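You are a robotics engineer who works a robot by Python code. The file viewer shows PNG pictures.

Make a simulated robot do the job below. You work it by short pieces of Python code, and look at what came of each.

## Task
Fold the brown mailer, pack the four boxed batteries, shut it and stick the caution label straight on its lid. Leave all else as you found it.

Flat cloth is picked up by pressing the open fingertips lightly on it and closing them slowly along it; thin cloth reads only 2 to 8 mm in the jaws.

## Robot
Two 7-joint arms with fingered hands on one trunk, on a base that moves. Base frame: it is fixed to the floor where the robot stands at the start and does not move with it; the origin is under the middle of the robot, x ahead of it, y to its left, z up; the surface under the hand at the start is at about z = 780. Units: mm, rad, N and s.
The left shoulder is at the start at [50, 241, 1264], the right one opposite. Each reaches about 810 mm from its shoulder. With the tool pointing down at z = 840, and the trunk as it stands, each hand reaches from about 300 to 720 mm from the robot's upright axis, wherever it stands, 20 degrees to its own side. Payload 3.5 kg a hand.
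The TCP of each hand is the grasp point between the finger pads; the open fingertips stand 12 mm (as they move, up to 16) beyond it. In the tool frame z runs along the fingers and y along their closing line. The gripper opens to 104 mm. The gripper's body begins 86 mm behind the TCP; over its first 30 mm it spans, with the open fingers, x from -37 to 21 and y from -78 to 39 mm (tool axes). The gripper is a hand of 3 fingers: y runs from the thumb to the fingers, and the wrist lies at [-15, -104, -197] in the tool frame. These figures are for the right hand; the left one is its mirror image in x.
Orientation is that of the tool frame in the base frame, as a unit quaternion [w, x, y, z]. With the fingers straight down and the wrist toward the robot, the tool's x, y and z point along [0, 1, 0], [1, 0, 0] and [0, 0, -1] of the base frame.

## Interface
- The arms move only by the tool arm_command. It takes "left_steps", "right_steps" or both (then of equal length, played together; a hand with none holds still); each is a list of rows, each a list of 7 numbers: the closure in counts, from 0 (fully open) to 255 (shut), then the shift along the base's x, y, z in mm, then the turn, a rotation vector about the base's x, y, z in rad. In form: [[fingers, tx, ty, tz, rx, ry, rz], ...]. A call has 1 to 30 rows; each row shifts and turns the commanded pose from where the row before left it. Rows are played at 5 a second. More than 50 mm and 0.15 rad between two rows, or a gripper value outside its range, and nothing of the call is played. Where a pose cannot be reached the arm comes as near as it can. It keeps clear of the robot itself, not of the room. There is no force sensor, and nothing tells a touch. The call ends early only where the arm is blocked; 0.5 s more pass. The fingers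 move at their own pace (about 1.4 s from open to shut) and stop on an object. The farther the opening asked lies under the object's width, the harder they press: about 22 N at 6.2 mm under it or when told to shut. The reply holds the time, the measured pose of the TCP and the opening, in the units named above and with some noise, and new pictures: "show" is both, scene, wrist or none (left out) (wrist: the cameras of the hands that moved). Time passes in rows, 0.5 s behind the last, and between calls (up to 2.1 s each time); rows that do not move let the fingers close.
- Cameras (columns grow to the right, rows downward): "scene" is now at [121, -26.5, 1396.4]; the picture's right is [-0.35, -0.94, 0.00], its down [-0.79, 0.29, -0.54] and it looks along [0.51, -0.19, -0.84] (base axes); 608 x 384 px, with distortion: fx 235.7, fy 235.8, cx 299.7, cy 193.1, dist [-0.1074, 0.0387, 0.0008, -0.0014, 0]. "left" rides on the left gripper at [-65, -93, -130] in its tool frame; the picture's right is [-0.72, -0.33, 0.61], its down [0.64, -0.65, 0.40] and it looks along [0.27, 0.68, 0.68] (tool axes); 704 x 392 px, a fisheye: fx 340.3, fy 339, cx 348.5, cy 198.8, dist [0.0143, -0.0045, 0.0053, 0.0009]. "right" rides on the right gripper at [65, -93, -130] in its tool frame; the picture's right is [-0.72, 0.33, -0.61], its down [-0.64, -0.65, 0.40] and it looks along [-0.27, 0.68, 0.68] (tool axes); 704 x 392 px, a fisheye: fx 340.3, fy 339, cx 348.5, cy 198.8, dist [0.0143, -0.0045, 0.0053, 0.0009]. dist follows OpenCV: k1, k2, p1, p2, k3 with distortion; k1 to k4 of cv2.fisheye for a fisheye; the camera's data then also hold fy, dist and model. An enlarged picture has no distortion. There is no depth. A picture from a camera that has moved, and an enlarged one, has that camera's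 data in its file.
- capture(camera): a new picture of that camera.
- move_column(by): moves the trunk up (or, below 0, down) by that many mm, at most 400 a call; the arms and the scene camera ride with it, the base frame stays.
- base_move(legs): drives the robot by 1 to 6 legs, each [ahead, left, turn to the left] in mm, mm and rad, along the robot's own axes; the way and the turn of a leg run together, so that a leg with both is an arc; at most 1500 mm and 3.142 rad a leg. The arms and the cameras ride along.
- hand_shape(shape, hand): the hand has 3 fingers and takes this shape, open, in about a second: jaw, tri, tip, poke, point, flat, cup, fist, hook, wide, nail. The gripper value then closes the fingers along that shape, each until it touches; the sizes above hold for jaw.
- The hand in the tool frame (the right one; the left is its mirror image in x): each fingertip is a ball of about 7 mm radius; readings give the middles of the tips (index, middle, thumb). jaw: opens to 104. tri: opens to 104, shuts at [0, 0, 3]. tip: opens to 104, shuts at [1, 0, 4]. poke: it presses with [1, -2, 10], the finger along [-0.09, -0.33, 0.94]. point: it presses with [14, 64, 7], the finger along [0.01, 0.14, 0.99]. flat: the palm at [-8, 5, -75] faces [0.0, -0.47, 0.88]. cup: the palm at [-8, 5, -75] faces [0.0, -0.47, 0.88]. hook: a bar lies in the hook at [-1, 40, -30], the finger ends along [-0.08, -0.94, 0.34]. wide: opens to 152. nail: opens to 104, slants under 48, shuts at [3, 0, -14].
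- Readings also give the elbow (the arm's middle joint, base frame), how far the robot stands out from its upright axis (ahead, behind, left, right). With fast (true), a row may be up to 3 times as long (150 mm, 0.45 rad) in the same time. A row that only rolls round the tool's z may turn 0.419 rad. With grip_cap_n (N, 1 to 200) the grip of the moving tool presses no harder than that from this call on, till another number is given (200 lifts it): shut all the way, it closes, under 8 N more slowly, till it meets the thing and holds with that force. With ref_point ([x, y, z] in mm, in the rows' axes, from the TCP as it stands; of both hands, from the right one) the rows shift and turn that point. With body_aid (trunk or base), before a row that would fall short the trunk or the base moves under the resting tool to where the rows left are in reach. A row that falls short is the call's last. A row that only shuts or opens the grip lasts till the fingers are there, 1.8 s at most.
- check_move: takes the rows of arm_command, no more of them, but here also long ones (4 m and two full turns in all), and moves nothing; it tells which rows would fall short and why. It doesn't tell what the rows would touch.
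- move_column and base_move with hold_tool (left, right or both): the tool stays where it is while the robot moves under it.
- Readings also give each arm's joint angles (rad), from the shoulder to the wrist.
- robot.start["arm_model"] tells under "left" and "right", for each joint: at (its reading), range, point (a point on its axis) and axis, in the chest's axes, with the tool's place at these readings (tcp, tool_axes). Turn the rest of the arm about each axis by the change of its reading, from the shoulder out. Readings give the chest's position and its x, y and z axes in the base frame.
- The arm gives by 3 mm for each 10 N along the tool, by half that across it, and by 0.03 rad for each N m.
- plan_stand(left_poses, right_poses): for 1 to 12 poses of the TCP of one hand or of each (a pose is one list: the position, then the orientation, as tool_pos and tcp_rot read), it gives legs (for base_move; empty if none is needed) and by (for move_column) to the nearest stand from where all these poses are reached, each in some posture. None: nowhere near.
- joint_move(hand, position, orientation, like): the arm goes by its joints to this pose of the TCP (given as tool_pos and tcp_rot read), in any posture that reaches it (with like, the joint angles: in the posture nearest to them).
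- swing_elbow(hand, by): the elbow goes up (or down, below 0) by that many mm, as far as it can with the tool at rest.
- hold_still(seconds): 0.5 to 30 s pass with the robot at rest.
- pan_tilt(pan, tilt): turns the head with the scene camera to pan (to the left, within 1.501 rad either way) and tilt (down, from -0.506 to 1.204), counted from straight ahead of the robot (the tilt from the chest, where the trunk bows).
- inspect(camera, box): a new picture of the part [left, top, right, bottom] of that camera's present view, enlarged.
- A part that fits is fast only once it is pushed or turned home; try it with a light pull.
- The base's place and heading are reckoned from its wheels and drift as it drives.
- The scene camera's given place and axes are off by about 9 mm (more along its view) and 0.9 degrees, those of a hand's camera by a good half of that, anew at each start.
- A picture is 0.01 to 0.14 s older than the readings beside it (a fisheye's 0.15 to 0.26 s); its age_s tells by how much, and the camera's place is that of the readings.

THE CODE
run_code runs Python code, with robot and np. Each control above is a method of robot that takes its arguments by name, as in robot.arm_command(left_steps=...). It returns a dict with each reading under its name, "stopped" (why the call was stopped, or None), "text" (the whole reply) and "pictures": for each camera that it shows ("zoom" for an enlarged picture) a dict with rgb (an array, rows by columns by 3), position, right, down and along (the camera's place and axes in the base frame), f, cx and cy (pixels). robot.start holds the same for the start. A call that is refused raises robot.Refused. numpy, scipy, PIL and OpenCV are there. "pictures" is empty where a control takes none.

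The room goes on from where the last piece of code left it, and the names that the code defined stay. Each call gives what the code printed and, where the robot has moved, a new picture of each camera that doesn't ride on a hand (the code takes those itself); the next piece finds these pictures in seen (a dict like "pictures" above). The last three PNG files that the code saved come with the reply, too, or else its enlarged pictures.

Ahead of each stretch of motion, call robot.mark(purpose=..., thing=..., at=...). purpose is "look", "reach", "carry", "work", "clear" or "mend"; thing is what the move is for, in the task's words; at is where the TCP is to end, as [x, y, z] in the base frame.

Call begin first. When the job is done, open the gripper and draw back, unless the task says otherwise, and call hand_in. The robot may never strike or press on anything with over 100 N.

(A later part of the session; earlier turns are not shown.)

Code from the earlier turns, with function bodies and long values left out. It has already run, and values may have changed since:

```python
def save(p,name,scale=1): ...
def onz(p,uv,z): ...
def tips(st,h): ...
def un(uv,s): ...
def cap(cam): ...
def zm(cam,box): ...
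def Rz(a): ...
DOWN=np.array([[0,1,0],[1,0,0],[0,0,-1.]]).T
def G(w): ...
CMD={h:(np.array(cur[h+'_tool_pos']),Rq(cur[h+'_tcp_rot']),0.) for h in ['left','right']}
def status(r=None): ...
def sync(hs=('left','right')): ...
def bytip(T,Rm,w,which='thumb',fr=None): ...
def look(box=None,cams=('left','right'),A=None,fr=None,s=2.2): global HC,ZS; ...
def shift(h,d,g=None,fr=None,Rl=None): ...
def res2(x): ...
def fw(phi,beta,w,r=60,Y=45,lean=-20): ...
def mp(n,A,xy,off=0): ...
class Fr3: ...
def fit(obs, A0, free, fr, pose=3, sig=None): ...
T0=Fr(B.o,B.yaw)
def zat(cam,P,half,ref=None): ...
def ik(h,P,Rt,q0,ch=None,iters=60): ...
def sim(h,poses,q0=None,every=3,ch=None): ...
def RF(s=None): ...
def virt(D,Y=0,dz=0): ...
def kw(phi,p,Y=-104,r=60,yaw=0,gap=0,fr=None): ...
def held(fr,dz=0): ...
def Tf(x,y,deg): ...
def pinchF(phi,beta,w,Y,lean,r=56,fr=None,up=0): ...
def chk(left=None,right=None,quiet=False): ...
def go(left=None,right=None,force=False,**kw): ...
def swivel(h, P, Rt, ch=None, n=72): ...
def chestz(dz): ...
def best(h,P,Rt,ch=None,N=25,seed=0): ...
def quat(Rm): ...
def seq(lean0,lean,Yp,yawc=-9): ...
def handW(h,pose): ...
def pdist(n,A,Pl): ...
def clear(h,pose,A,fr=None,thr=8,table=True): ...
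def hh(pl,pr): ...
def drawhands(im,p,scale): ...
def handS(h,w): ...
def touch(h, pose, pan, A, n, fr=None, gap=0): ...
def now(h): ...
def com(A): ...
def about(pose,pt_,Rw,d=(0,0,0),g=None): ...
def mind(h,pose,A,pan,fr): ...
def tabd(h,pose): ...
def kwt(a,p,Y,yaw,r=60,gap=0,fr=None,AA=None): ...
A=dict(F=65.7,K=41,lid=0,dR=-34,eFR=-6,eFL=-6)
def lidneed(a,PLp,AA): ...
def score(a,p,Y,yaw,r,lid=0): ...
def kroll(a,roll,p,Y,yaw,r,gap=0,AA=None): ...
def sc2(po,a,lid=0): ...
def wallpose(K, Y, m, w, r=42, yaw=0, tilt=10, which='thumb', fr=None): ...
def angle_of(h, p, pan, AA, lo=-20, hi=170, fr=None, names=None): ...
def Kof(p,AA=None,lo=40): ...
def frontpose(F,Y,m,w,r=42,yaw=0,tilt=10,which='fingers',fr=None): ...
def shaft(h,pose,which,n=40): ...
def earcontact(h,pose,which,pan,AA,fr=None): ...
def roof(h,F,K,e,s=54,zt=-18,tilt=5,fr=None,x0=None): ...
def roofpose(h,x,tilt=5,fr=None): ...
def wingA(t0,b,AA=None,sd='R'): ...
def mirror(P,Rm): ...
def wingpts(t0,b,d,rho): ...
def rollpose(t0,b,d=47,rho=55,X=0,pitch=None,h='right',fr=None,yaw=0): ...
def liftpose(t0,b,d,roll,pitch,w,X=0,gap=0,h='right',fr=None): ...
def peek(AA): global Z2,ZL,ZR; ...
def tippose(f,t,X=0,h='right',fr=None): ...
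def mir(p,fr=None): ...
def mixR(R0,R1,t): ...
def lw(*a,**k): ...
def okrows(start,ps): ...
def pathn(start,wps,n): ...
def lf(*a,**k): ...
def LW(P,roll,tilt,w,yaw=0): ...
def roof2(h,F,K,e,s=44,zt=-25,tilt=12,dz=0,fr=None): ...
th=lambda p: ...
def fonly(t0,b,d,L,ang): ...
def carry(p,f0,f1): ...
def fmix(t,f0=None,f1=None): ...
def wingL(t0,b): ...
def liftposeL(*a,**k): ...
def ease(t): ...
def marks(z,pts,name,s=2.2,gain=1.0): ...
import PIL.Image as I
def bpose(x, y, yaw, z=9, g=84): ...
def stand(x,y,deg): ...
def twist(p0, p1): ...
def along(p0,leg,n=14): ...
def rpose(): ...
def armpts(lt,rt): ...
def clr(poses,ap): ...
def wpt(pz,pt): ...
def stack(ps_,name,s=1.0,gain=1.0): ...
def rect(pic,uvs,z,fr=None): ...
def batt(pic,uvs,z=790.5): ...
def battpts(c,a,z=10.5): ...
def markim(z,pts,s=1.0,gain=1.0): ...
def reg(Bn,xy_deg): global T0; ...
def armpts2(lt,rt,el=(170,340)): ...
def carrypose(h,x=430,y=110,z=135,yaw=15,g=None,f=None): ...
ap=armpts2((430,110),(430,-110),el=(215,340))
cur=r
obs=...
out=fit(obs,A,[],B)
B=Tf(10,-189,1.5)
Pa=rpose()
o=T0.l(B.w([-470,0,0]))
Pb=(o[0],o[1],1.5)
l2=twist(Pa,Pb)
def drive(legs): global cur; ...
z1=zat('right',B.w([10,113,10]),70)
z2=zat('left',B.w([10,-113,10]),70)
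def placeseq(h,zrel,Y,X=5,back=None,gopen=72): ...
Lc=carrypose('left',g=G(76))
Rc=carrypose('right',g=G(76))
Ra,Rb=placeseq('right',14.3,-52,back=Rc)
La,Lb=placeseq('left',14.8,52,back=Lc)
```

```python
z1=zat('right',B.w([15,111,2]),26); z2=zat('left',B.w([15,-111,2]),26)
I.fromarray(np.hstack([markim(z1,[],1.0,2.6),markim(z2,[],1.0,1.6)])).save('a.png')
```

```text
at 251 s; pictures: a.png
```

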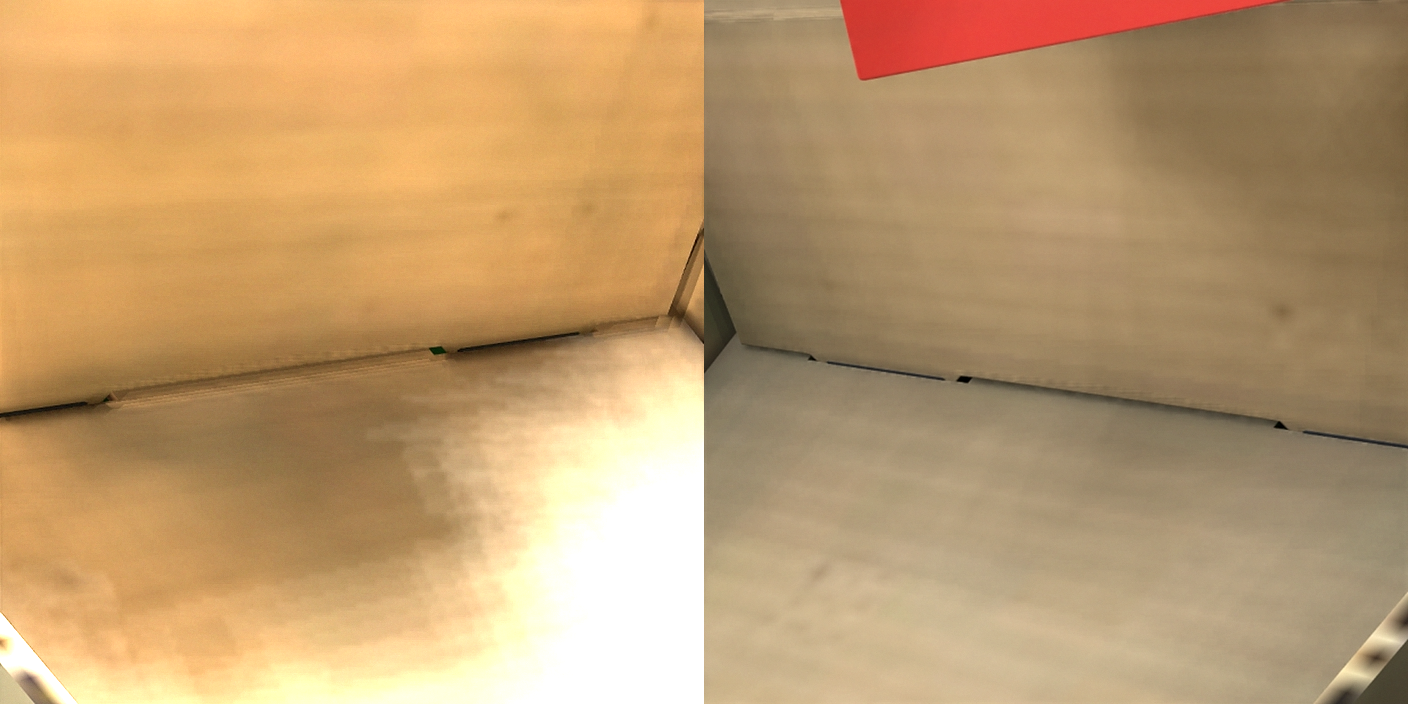

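```python
Rf=RF()
Rc=(Rf.w([410,-186,780+135]),Rf.R@Rz(70)@DOWN,G(82)); Lc=(Rf.w([400,170,780+135]),Rf.R@Rz(-25)@DOWN,G(82))
Ra,Rb=placeseq('right',14.3,-52,back=Rc); La,Lb=placeseq('left',14.8,52,back=Lc)
print(len(Rb),len(Lb))
sim('right',Ra+Rb); sim('left',La+Lb)
print([clear('right',q,A,B,thr=10) for q in Rb[2:]])
if chk(None,Ra+Rb[:3]):
    robot.mark(purpose='carry',thing='red boxed battery',at=[float(v) for v in Ra[-1][0]])
    r=go(None,Ra)
    look([150,70,450,290],['left','right'],A,B)
```

```text
12 6
0 [ 0.64  0.37 -0.75  2.23  0.25 -1.79  0.74] err 0.000 reach 308
3 [ 0.62  0.24 -0.87  1.95  0.03 -1.67  0.89] err 0.000 reach 373
6 [ 0.56  0.26 -0.9   1.84 -0.02 -1.51  0.93] err 0.001 reach 397
9 [ 0.67  0.3  -0.8   2.09  0.18 -1.73  0.77] err 0.000 reach 341
12 [ 0.63  0.56 -0.68  2.2   0.59 -1.52  0.42] err 0.000 reach 314
15 [ 0.63  0.78 -0.58  2.18  1.04 -1.35 -0.04] err 0.000 reach 319
17 [ 0.64  0.88 -0.54  2.12  1.33 -1.33 -0.39] err 0.000 reach 334
0 [ 0.6   0.29 -0.71  2.22  0.18 -1.81  0.67] err 0.000 reach 311
3 [ 0.59  0.16 -0.83  1.93 -0.04 -1.67  0.84] err 0.000 reach 379
6 [ 0.53  0.18 -0.86  1.82 -0.08 -1.51  0.87] err 0.001 reach 403
9 [ 0.58  0.3  -0.72  2.19  0.15 -1.78  0.68] err 0.000 reach 318
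11 [ 0.42  0.65 -0.43  2.44  0.6  -1.63  0.44] err 0.001 reach 255
[[], [], [], [], [], [], [], [], [], []]
9 rows: ['every row is in reach']
left B [-39.7 115.  135.5] err [1.6 3.4 1.2] rot [-0.1  0.1  0. ] open 52.1 q [ 0.58  0.37 -0.65  2.3   0.3  -1.81  0.6 ]
   tips [[-7.8, 100.7, 131.8], [-4.1, 115.5, 132.8], [-71.7, 122.7, 132.3]]
right B [  6.7 -51.   15.5] err [1.7 1.  1.2] rot [-0.2 -0.3  0.5] open 52.0 q [ 0.57  0.26 -0.9   1.84 -0.01 -1.5   0.92]
   tips [[40.5, -44.4, 11.8], [40.6, -63.0, 12.6], [-26.3, -50.8, 12.7]]
at 252 s; pictures: scene, a.png, b.png, c.png
```

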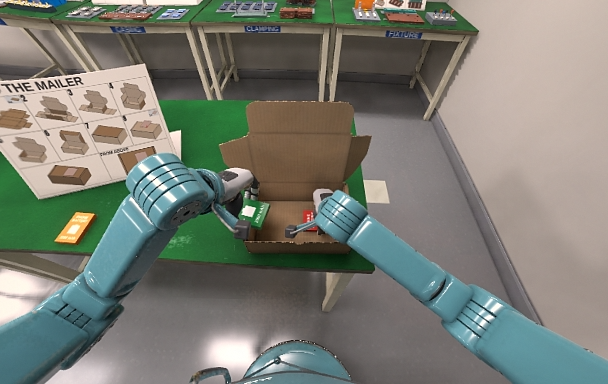

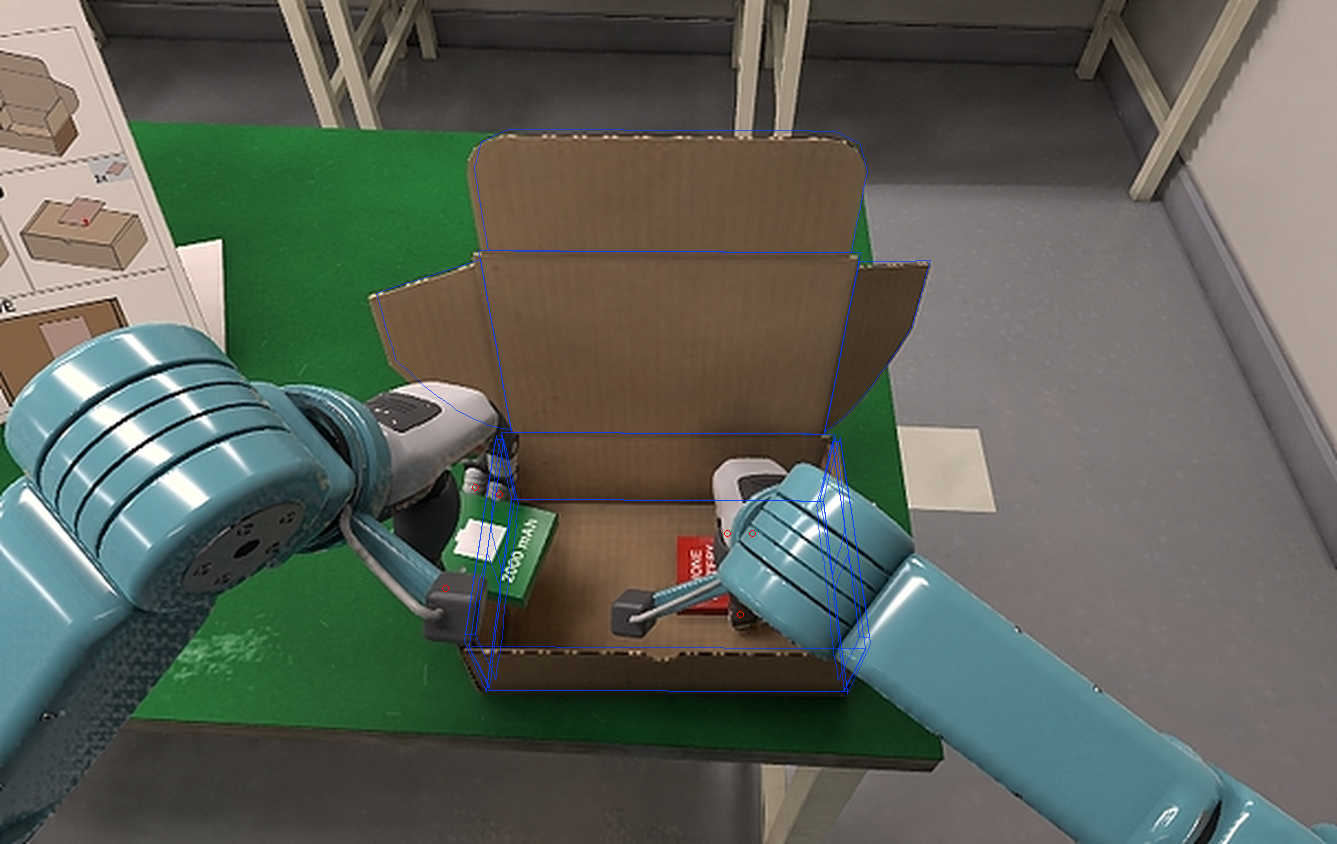

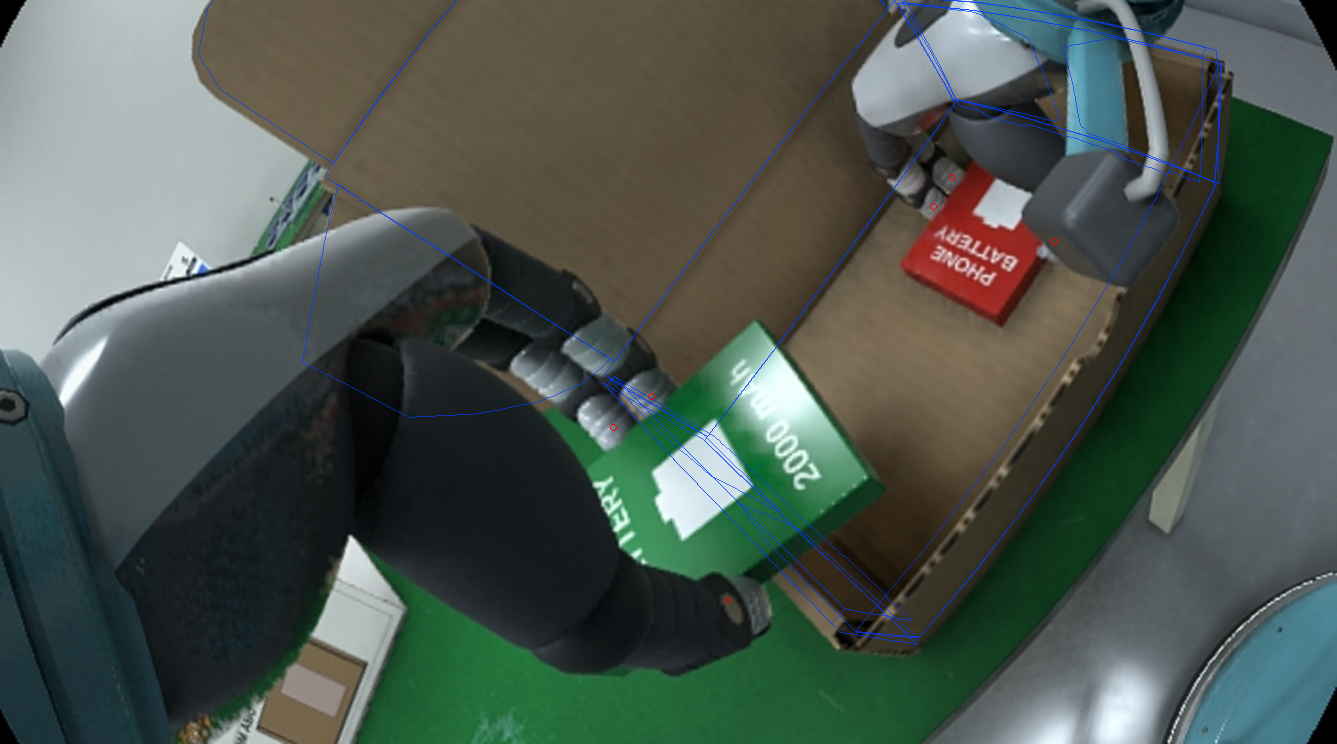

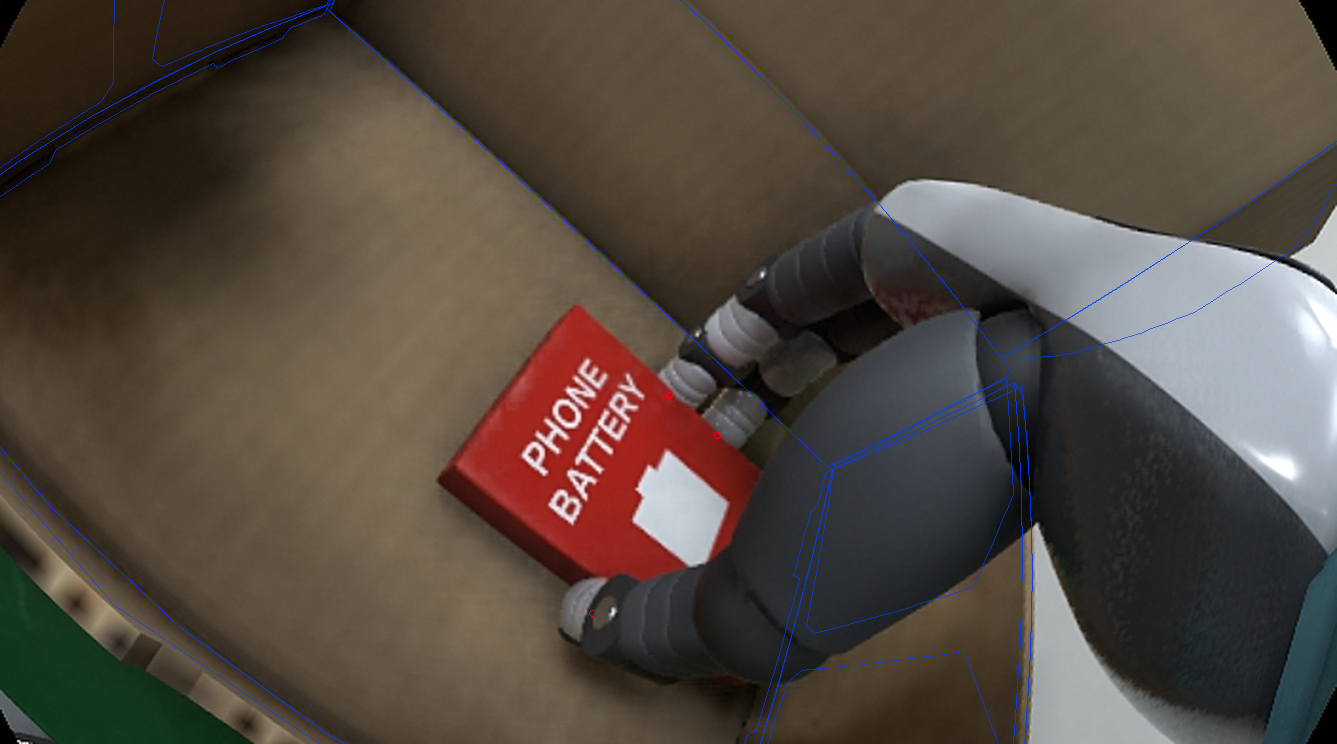

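```python
Lc=(Rf.w([420,170,780+135]),Rf.R@Rz(-25)@DOWN,G(82))
La,Lb=placeseq('left',14.6,52,back=Lc)
robot.mark(purpose='clear',thing='red boxed battery',at=[float(v) for v in Rc[0]])
r=go(None,Rb[:3])
RR=Rb[3:]; LL=[CMD['left']]*3+La
print(len(RR),len(LL))
robot.mark(purpose='carry',thing='green boxed battery',at=[float(v) for v in La[-1][0]])
if chk(LL,RR):
    r=go(LL,RR)
    status()
    robot.mark(purpose='clear',thing='green boxed battery',at=[float(v) for v in Lc[0]])
    r=go(Lb,None)
    look([150,70,450,290],[],A,B)
    ps=cap('scene'); save(ps,'b.png',2.2)
```

```text
left B [-39.4 114.9 135.2] err [1.9 3.4 0.9] rot [-0.1  0.1  0. ] open 52.1 q [ 0.58  0.37 -0.65  2.3   0.3  -1.81  0.6 ]
   tips [[-7.5, 100.6, 131.5], [-3.7, 117.2, 131.4], [-71.4, 122.7, 132.0]]
right B [  5.2 -51.3 104.4] err [ 3.2  0.7 -0.6] rot [-0.3 -0.2  0.5] open 73.0 q [ 0.68  0.21 -0.82  2.01  0.07 -1.78  0.85]
   tips [[48.5, -44.9, 100.2], [48.4, -62.3, 101.1], [-38.3, -51.4, 100.5]]
9 9
9 rows: ['every row is in reach']
left B [ 7.1 54.  15.4] err [2.1 2.  0.8] rot [-0.1  0.1 -0.1] open 52.1 q [ 0.59  0.23 -0.92  1.81 -0.02 -1.51  0.94]
   tips [[41.6, 48.3, 11.7], [41.0, 65.3, 11.6], [-25.8, 53.3, 12.2]]
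right B [ -54.6 -178.6  133.8] err [ 1.7 -0.9 -1.2] rot [-0.  -0.2  0.3] open 82.5 q [ 0.63  0.87 -0.52  2.11  1.33 -1.34 -0.41]
   tips [[-44.5, -130.9, 129.5], [-28.6, -136.9, 129.5], [-70.5, -224.2, 130.9]]
left B [ 7.1 54.  15.4] err [2.1 2.  0.8] rot [-0.1  0.1 -0.1] open 52.1 q [ 0.59  0.23 -0.92  1.81 -0.02 -1.51  0.94]
   tips [[41.6, 48.3, 11.7], [41.0, 65.3, 11.6], [-25.8, 53.3, 12.2]]
right B [ -54.6 -178.6  133.8] err [ 1.7 -0.9 -1.2] rot [-0.  -0.2  0.3] open 82.5 q [ 0.63  0.87 -0.52  2.11  1.33 -1.34 -0.41]
   tips [[-44.5, -130.9, 129.5], [-28.6, -136.9, 129.5], [-70.5, -224.2, 130.9]]
left B [-46.5 180.2 135.3] err [1.3 1.9 0.3] rot [-0.1  0.1  0. ] open 81.5 q [ 0.56  0.74 -0.55  2.35  0.66 -1.53  0.52]
   tips [[-5.0, 153.3, 131.5], [1.9, 170.0, 131.3], [-91.7, 200.7, 131.8]]
right B [ -54.5 -178.9  133.4] err [ 1.9 -1.2 -1.6] rot [-0.  -0.3  0.1] open 82.5 q [ 0.63  0.87 -0.52  2.11  1.33 -1.34 -0.41]
   tips [[-44.2, -131.3, 129.1], [-28.3, -137.3, 129.1], [-70.6, -224.4, 130.4]]
at 260 s; pictures: scene, a.png, b.png
```

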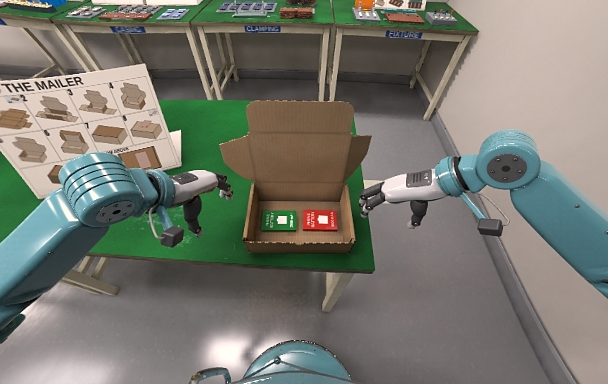

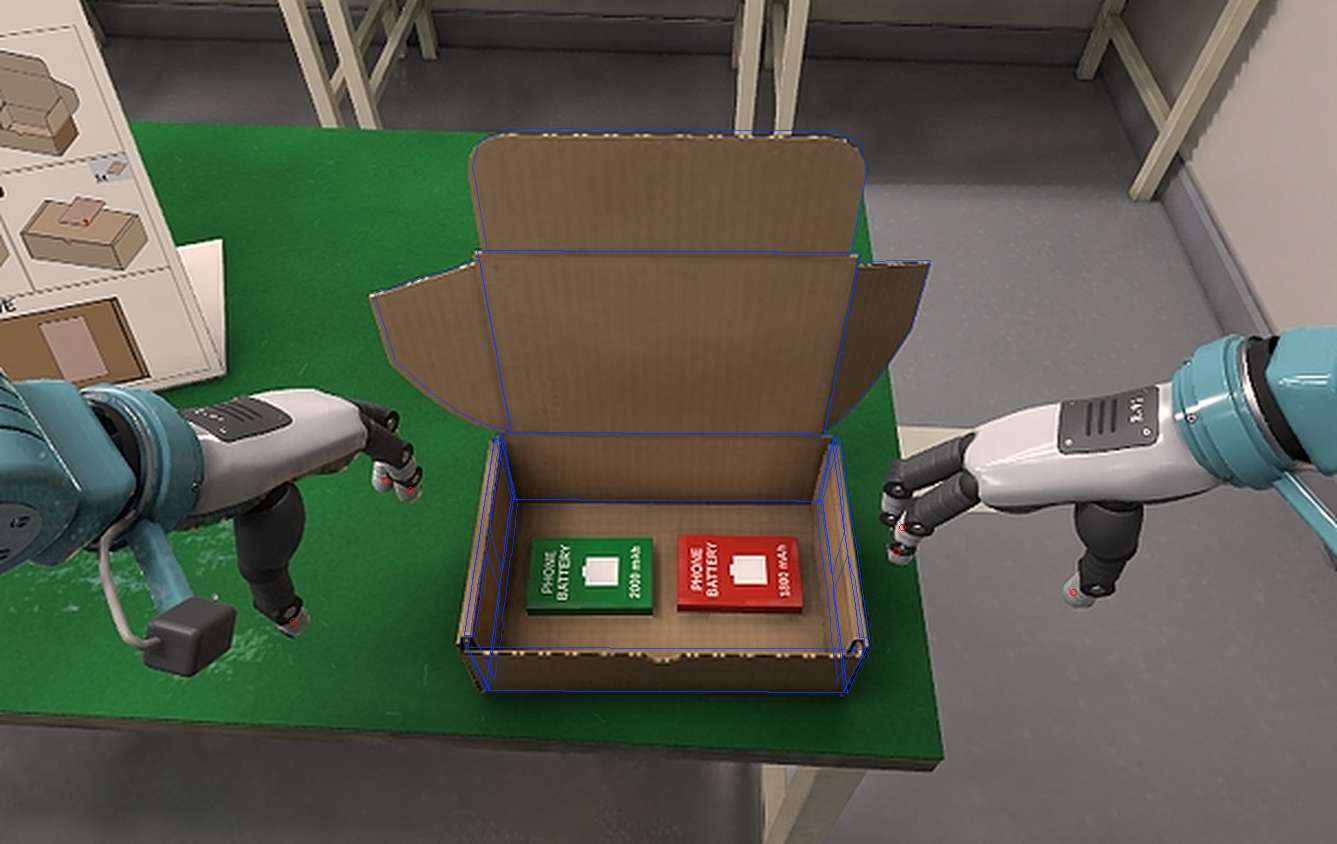

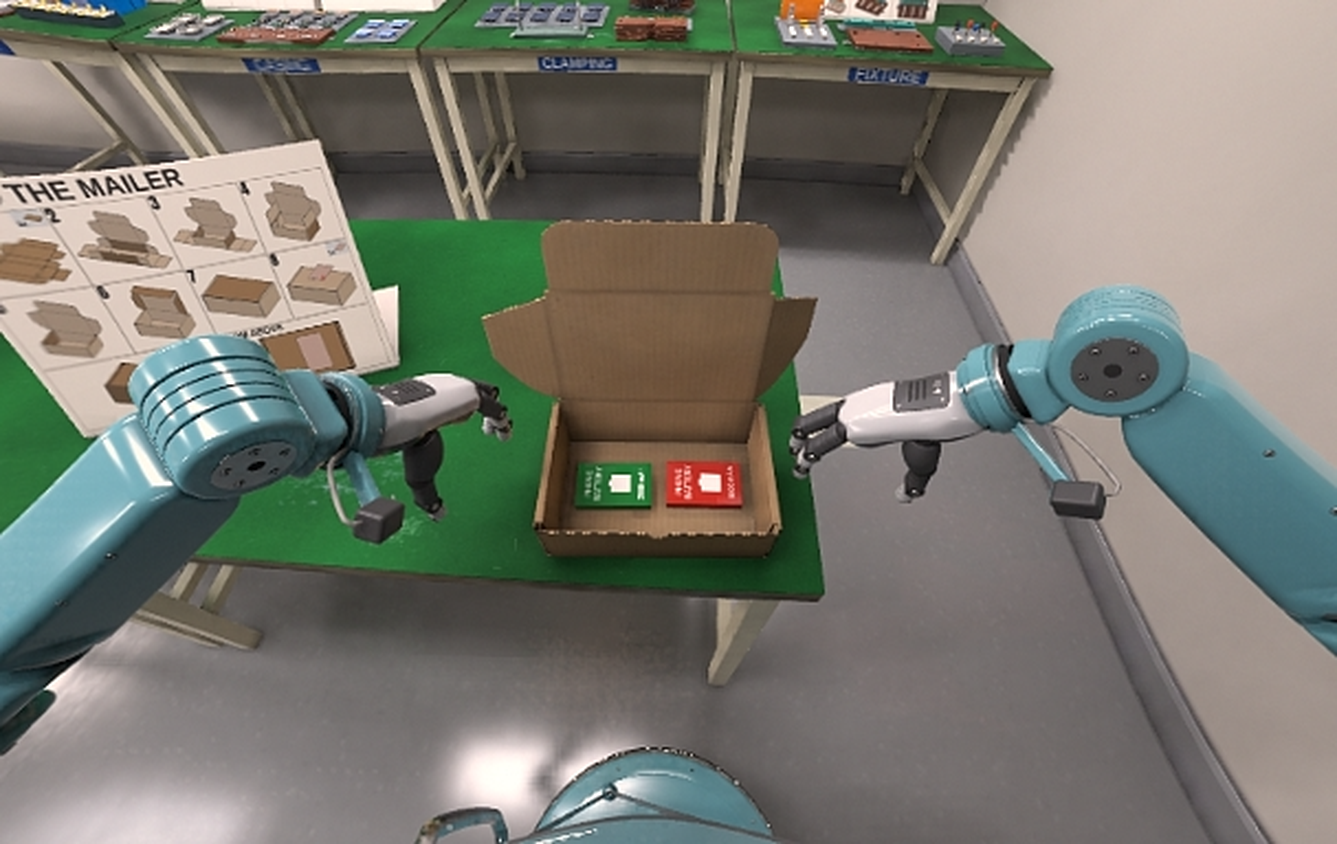

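```python
bl=T0.l(onz(ps,un((85,436),2.2),780)); br=T0.l(onz(ps,un((398,367),2.2),780)); print(bl,br)
Pa=rpose(); Pb=(-462,605,0)
leg=twist(Pa,Pb); print(Pa,leg,cur['stands out'])
xmax=max(T0.l(np.array(tips(cur,h)[i]))[0] for h in ('left','right') for i in range(3)) if True else None
print(xmax)
if bl[0]-(xmax+25)>10:
    robot.mark(purpose='reach',thing='orange and purple boxed batteries',at=[float(v) for v in T0.w([-10,790,12])])
    drive([leg])
    ps=cap('scene'); save(ps,'a.png',2.2)
```

```text
[ 69.3831 605.7444   0.    ] [205.4065 200.549    0.    ]
(-457.12143341939134, -194.06535579209032, 1.7253242039499044) [7.152765000270572, 799.0784274406318, -0.030112588023275988] [497.0, 240.0, 508.0, 540.0]
7.42658778944454
[-459.7  614.    -0.3]
at 264 s; pictures: scene, a.png
```

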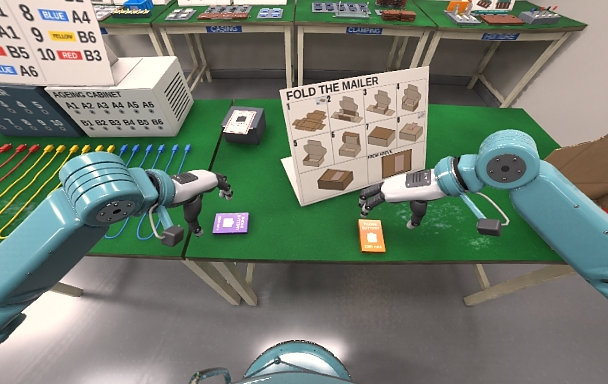

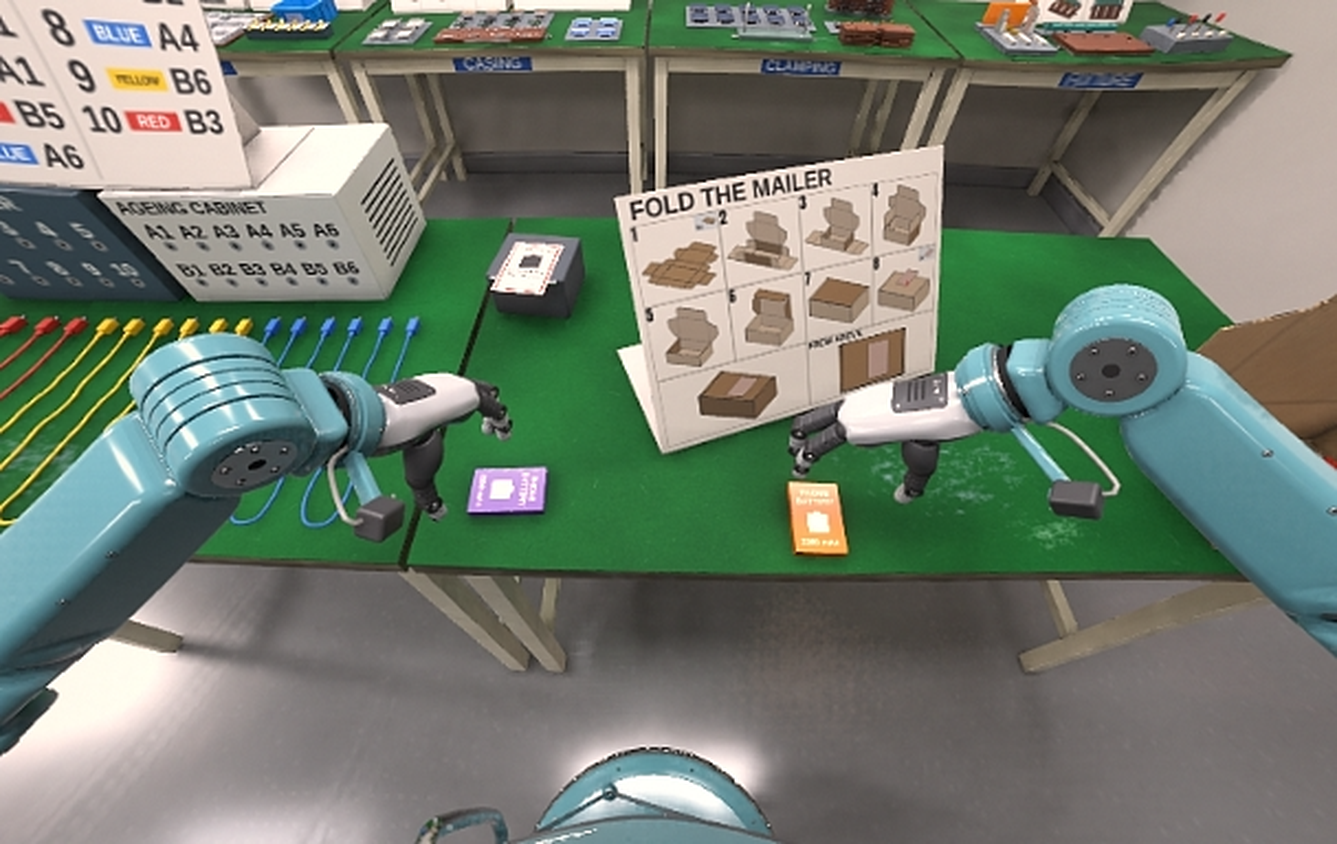

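```python
Pp=onz(ps,un((509,490),2.2),791); Po=onz(ps,un((818,517),2.2),791); Pl=onz(ps,un((528,265),2.2),880)
zp=zat('scene',Pp,32); zo=zat('scene',Po,32)
zpl=zat('left',Pp,110); zor=zat('right',Po,110)
stack([zp,zo],'a.png'); stack([zpl,zor],'b.png')
zlab=zat('scene',Pl,26); zb=zm('scene',[285,90,435,200])
stack([zlab,zb],'c.png',s=1.3)
```

```text
at 264 s; pictures: a.png, b.png, c.png
```

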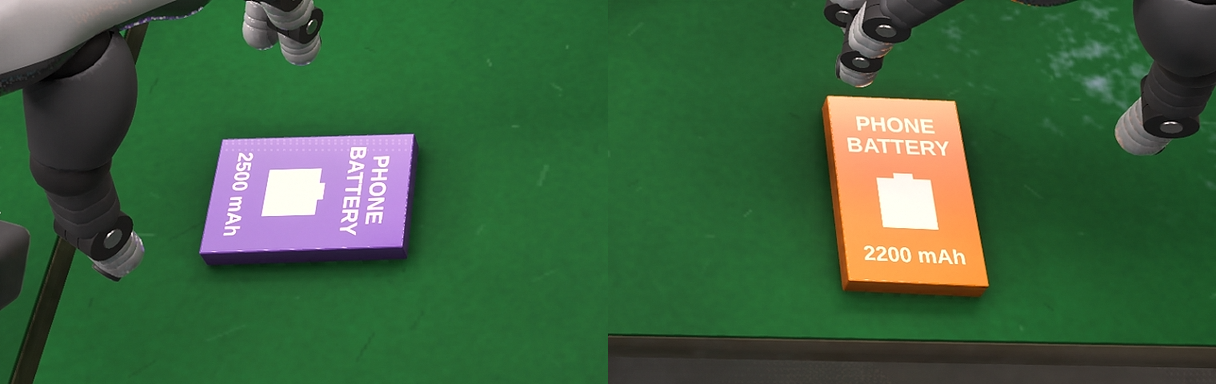

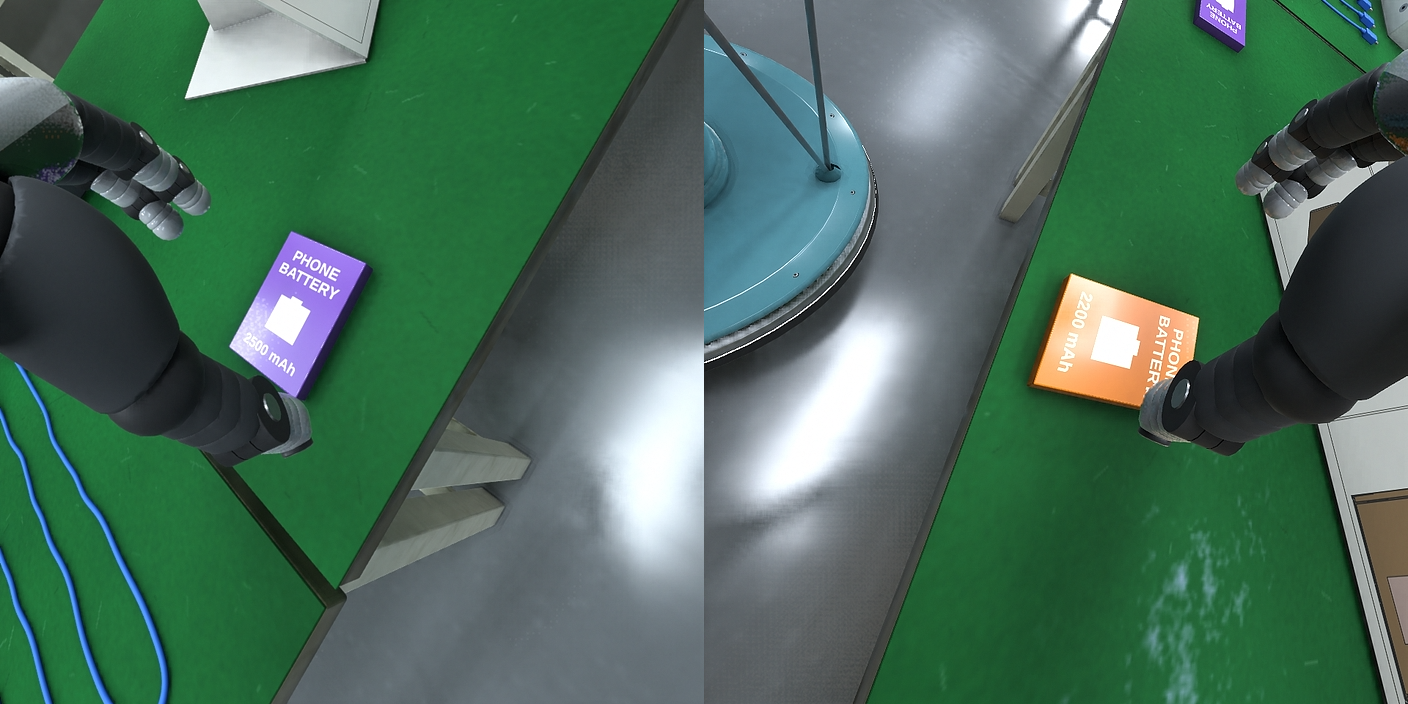

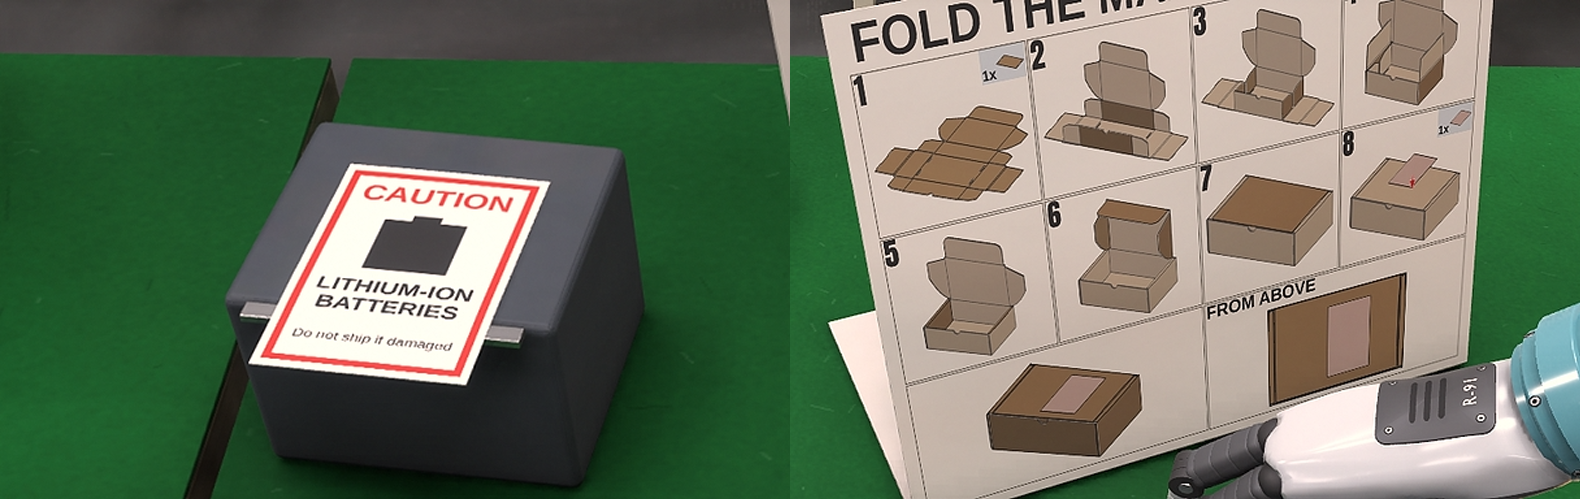

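```python
z1=zm('scene',[374,144,418,182]); z2=zm('scene',[312,160,358,194]); z3=zm('scene',[394,106,430,146])
marks(z1,[],'a.png',s=2.0); stack([z2,z3],'b.png',s=1.3)
cp=[(223,139),(414,134),(403,247),(200,253)]; co=[(219,96),(347,100),(380,286),(240,280)]
for pic,c_ in ((zp,cp),(zo,co)):
    P=rect(pic,c_,790.5); print(np.round(P[:,:2],1).tolist(),[round(float(np.linalg.norm(P[i]-P[i-1])),1) for i in range(4)])
print(np.round(rect(zpl,[(292,232),(366,264),(297,395),(229,346)],790.5)[:,:2],1).tolist())
print(np.round(rect(zor,[(367,274),(496,318),(329,384)],790.5)[:,:2],1).tolist())
```

```text
[[35.8, 831.2], [38.7, 743.6], [-18.9, 741.0], [-22.0, 829.0]] [57.8, 87.6, 57.6, 88.1]
[[18.6, 451.5], [16.7, 393.6], [-71.5, 397.8], [-69.1, 455.7]] [87.8, 58.0, 88.4, 58.0]
[[38.9, 744.1], [-17.9, 741.8], [-20.8, 826.9], [36.9, 831.1]]
[[-67.2, 456.1], [22.5, 452.5], [-69.9, 397.7]]
at 264 s; pictures: a.png, b.png
```

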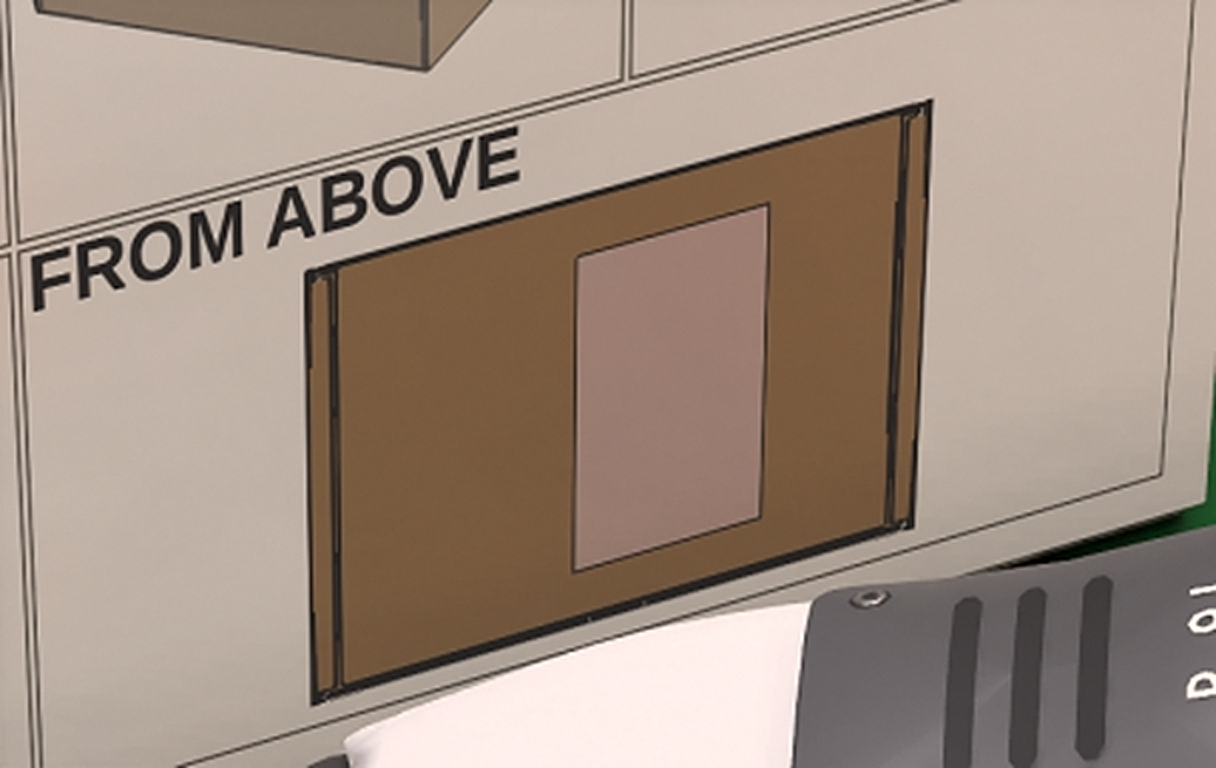

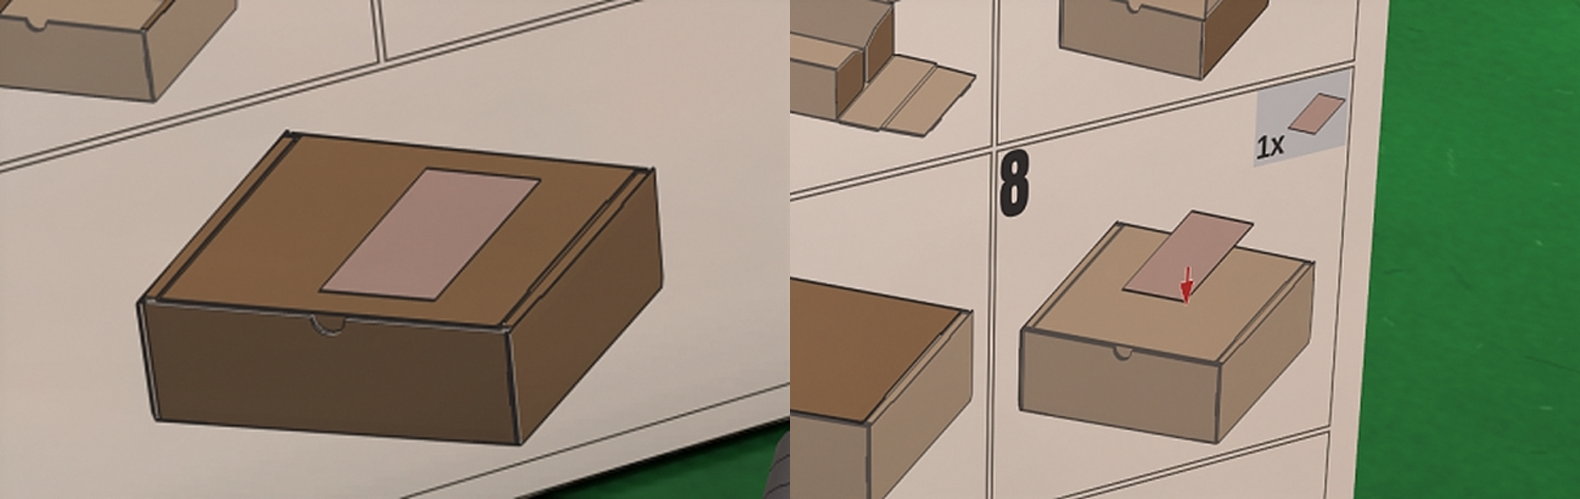

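```python
import cv2
Hm=cv2.getPerspectiveTransform(np.float32([(306,271),(931,101),(912,526),(312,704)]),np.float32([(78.5,122.3),(78.5,-122.3),(-78.5,-122.3),(-78.5,122.3)]))
lab=cv2.perspectiveTransform(np.float32([[(577,258),(770,203),(761,517),(573,572)]]),Hm)[0]
print(np.round(lab,1),lab.mean(0)); LABEL_AT=lab.mean(0)
cP,aP=batt(zp,cp); cO,aO=batt(zo,co)
cP=cP+[0.6,0]; cO=cO+[1.8,0]
aP=aP if aP>0 else aP+180
print(cP,aP,cO,aO)
Lg=bpose(*cP,aP-90,z=13.2,g=74); Rg=bpose(*cO,aO+90,z=13.2,g=74)
Lpre=bpose(*cP,aP-90,z=45,g=82); Rpre=bpose(*cO,aO+90,z=45,g=82)
LL=pathn(CMD['left'],[Lpre],4); RR=pathn(CMD['right'],[Rpre],4)
sim('left',LL+[Lg]); sim('right',RR+[Rg]); print(len(LL),len(RR)); chk(LL+[Lg],RR+[Rg])
```

```text
[[ 57.   18.1]
 [ 57.7 -58.3]
 [-57.8 -58.5]
 [-57.8  18.2]] [ -0.2211 -20.0955]
[  9.0132 786.2218] 91.9799571411223 [-24.5195 424.6454] -2.716541788052139
0 [ 0.52  0.7  -0.59  2.31  0.52 -1.53  0.6 ] err 0.000 reach 289
3 [ 0.46  0.53 -0.67  2.08  0.17 -1.51  0.83] err 0.000 reach 343
4 [ 0.42  0.53 -0.7   2.01  0.12 -1.41  0.85] err 0.000 reach 360
0 [ 0.62  0.85 -0.55  2.04  1.35 -1.33 -0.54] err 0.000 reach 353
3 [ 0.64  0.75 -0.64  1.76  1.4  -1.33 -0.95] err 0.000 reach 415
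4 [ 0.61  0.72 -0.66  1.69  1.38 -1.28 -1.02] err 0.000 reach 429
4 4
5 rows: ['every row is in reach']
at 264 s; pictures: scene
```

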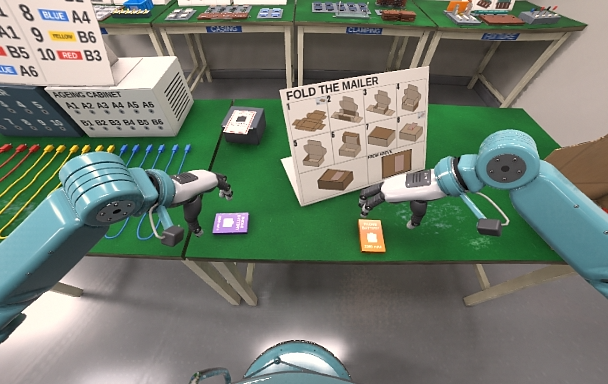

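```python
LL=pathn(CMD['left'],[Lpre],4)+pathn(Lpre,[Lg],2)+[(Lg[0],Lg[1],G(40))]
RR=pathn(CMD['right'],[Rpre],4)+pathn(Rpre,[Rg],2)+[(Rg[0],Rg[1],G(40))]
robot.mark(purpose='reach',thing='orange and purple boxed batteries',at=[float(v) for v in Rg[0]])
r=go(LL,RR,grip_cap_n=14)
for h in ('left','right'): print(h,np.round(T0.l(np.array(cur[h+'_tool_pos'])),1),np.round(T0.l(CMD[h][0]),1),cur[h+'_opening'],cur[h+'_fingertips'])
hl=cap('left'); hr=cap('right')
I.fromarray(np.vstack([markim(hl,battpts(cP,aP),1.6),markim(hr,battpts(cO,aO),1.6)])).save('a.png')
```

```text
left B [ 23.2 976.1  11.7] err [-1.4  1.2 -1.5] rot [-0.3  0.1  0. ] open 52.3 q [ 0.41  0.52 -0.68  2.01  0.12 -1.41  0.84]
   tips [[56.4, 970.6, 8.0], [56.3, 987.9, 8.1], [-10.7, 975.8, 8.6]]
right B [-19.2 614.7  11.7] err [-0.8  0.4 -1.5] rot [-0.1  0.1 -0.1] open 51.3 q [ 0.61  0.72 -0.66  1.68  1.38 -1.28 -1.02]
   tips [[-22.4, 647.7, 6.8], [-5.7, 646.7, 7.7], [-21.9, 579.6, 8.3]]
left [  7.6 787.4  11.7] [  9.  786.2  13.2] 52.3 [[-5.8, 33.2, 3.7], [11.5, 33.3, 3.5], [0.0, -33.9, 3.2]]
right [-25.3 425.   11.7] [-24.5 424.6  13.2] 51.3 [[5.6, 32.6, 4.8], [-11.1, 32.9, 3.9], [0.0, -35.2, 3.5]]
at 267 s; pictures: scene, a.png
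```

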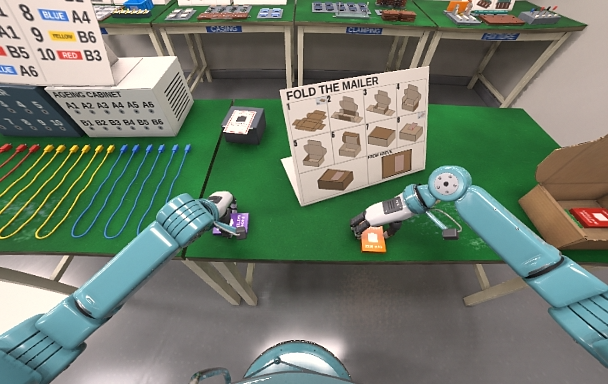

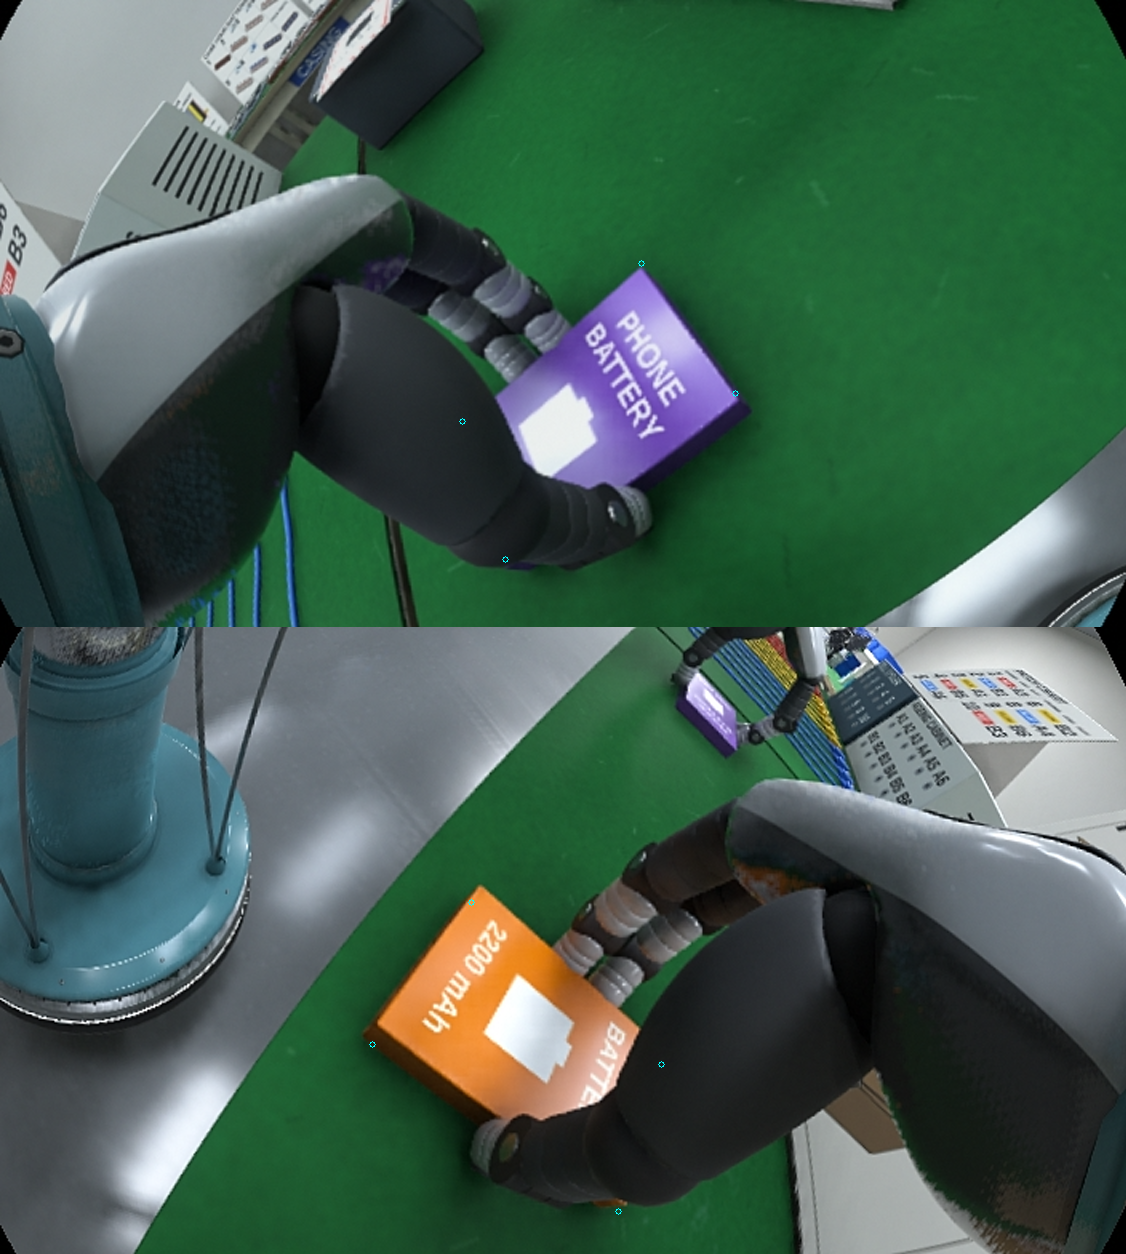

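```python
Lc=carrypose('left'); Rc=carrypose('right')
L0=CMD['left']; R0=CMD['right']
L1=(L0[0]+[-3,0,25],L0[1],L0[2]); R1=(R0[0]+[0,0,25],R0[1],R0[2])
RR=pathn(R0,[R1],1)+pathn(R1,[Rc],9); LL=pathn(L0,[L1],1)+pathn(L1,[Lc],len(RR)-1)
sim('left',LL); sim('right',RR)
if chk(LL,RR):
    robot.mark(purpose='carry',thing='orange and purple boxed batteries',at=[float(v) for v in B.w([5,-52,25])])
    r=go(LL,RR)
    print(cur['left_opening'],cur['right_opening'])
    if min(cur['left_opening'],cur['right_opening'])>48:
        Pa=rpose(); o=T0.l(B.w([-472,0,0])); Pb=(o[0],o[1],1.5)
        drive([twist(Pa,Pb)])
        look([150,70,450,290],['left','right'],A,B)
```

```text
0 [ 0.44  0.53 -0.67  2.08  0.15 -1.5   0.83] err 0.000 reach 344
3 [ 0.49  0.52 -0.68  2.17  0.22 -1.58  0.77] err 0.000 reach 322
6 [ 0.56  0.49 -0.7   2.25  0.29 -1.67  0.72] err 0.000 reach 303
9 [ 0.63  0.45 -0.71  2.3   0.36 -1.77  0.68] err 0.000 reach 289
0 [ 0.64  0.74 -0.65  1.74  1.4  -1.32 -0.96] err 0.000 reach 418
3 [ 0.57  0.76 -0.61  2.01  1.11 -1.23 -0.35] err 0.000 reach 360
6 [ 0.56  0.66 -0.62  2.21  0.71 -1.4   0.25] err 0.000 reach 312
9 [ 0.63  0.45 -0.7   2.31  0.36 -1.77  0.69] err 0.000 reach 288
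10 rows: ['every row is in reach']
left B [-16.2 913.3 135.5] err [-0.9  1.3  0.5] rot [ 0.1 -0.1  0.1] open 52.3 q [ 0.63  0.45 -0.71  2.31  0.36 -1.77  0.69]
   tips [[14.0, 898.2, 131.8], [19.0, 914.7, 132.1], [-48.6, 923.0, 132.3]]
right B [-22.9 691.2 135.6] err [-0.8 -0.8  0.6] rot [-0.   0.2  0. ] open 51.3 q [ 0.62  0.44 -0.69  2.3   0.35 -1.77  0.67]
   tips [[7.6, 704.2, 130.7], [11.7, 688.0, 131.6], [-57.2, 683.2, 132.2]]
52.3 51.3
[-462.4 -206.5    1.6]
at 275 s; pictures: scene, a.png, b.png, c.png
```

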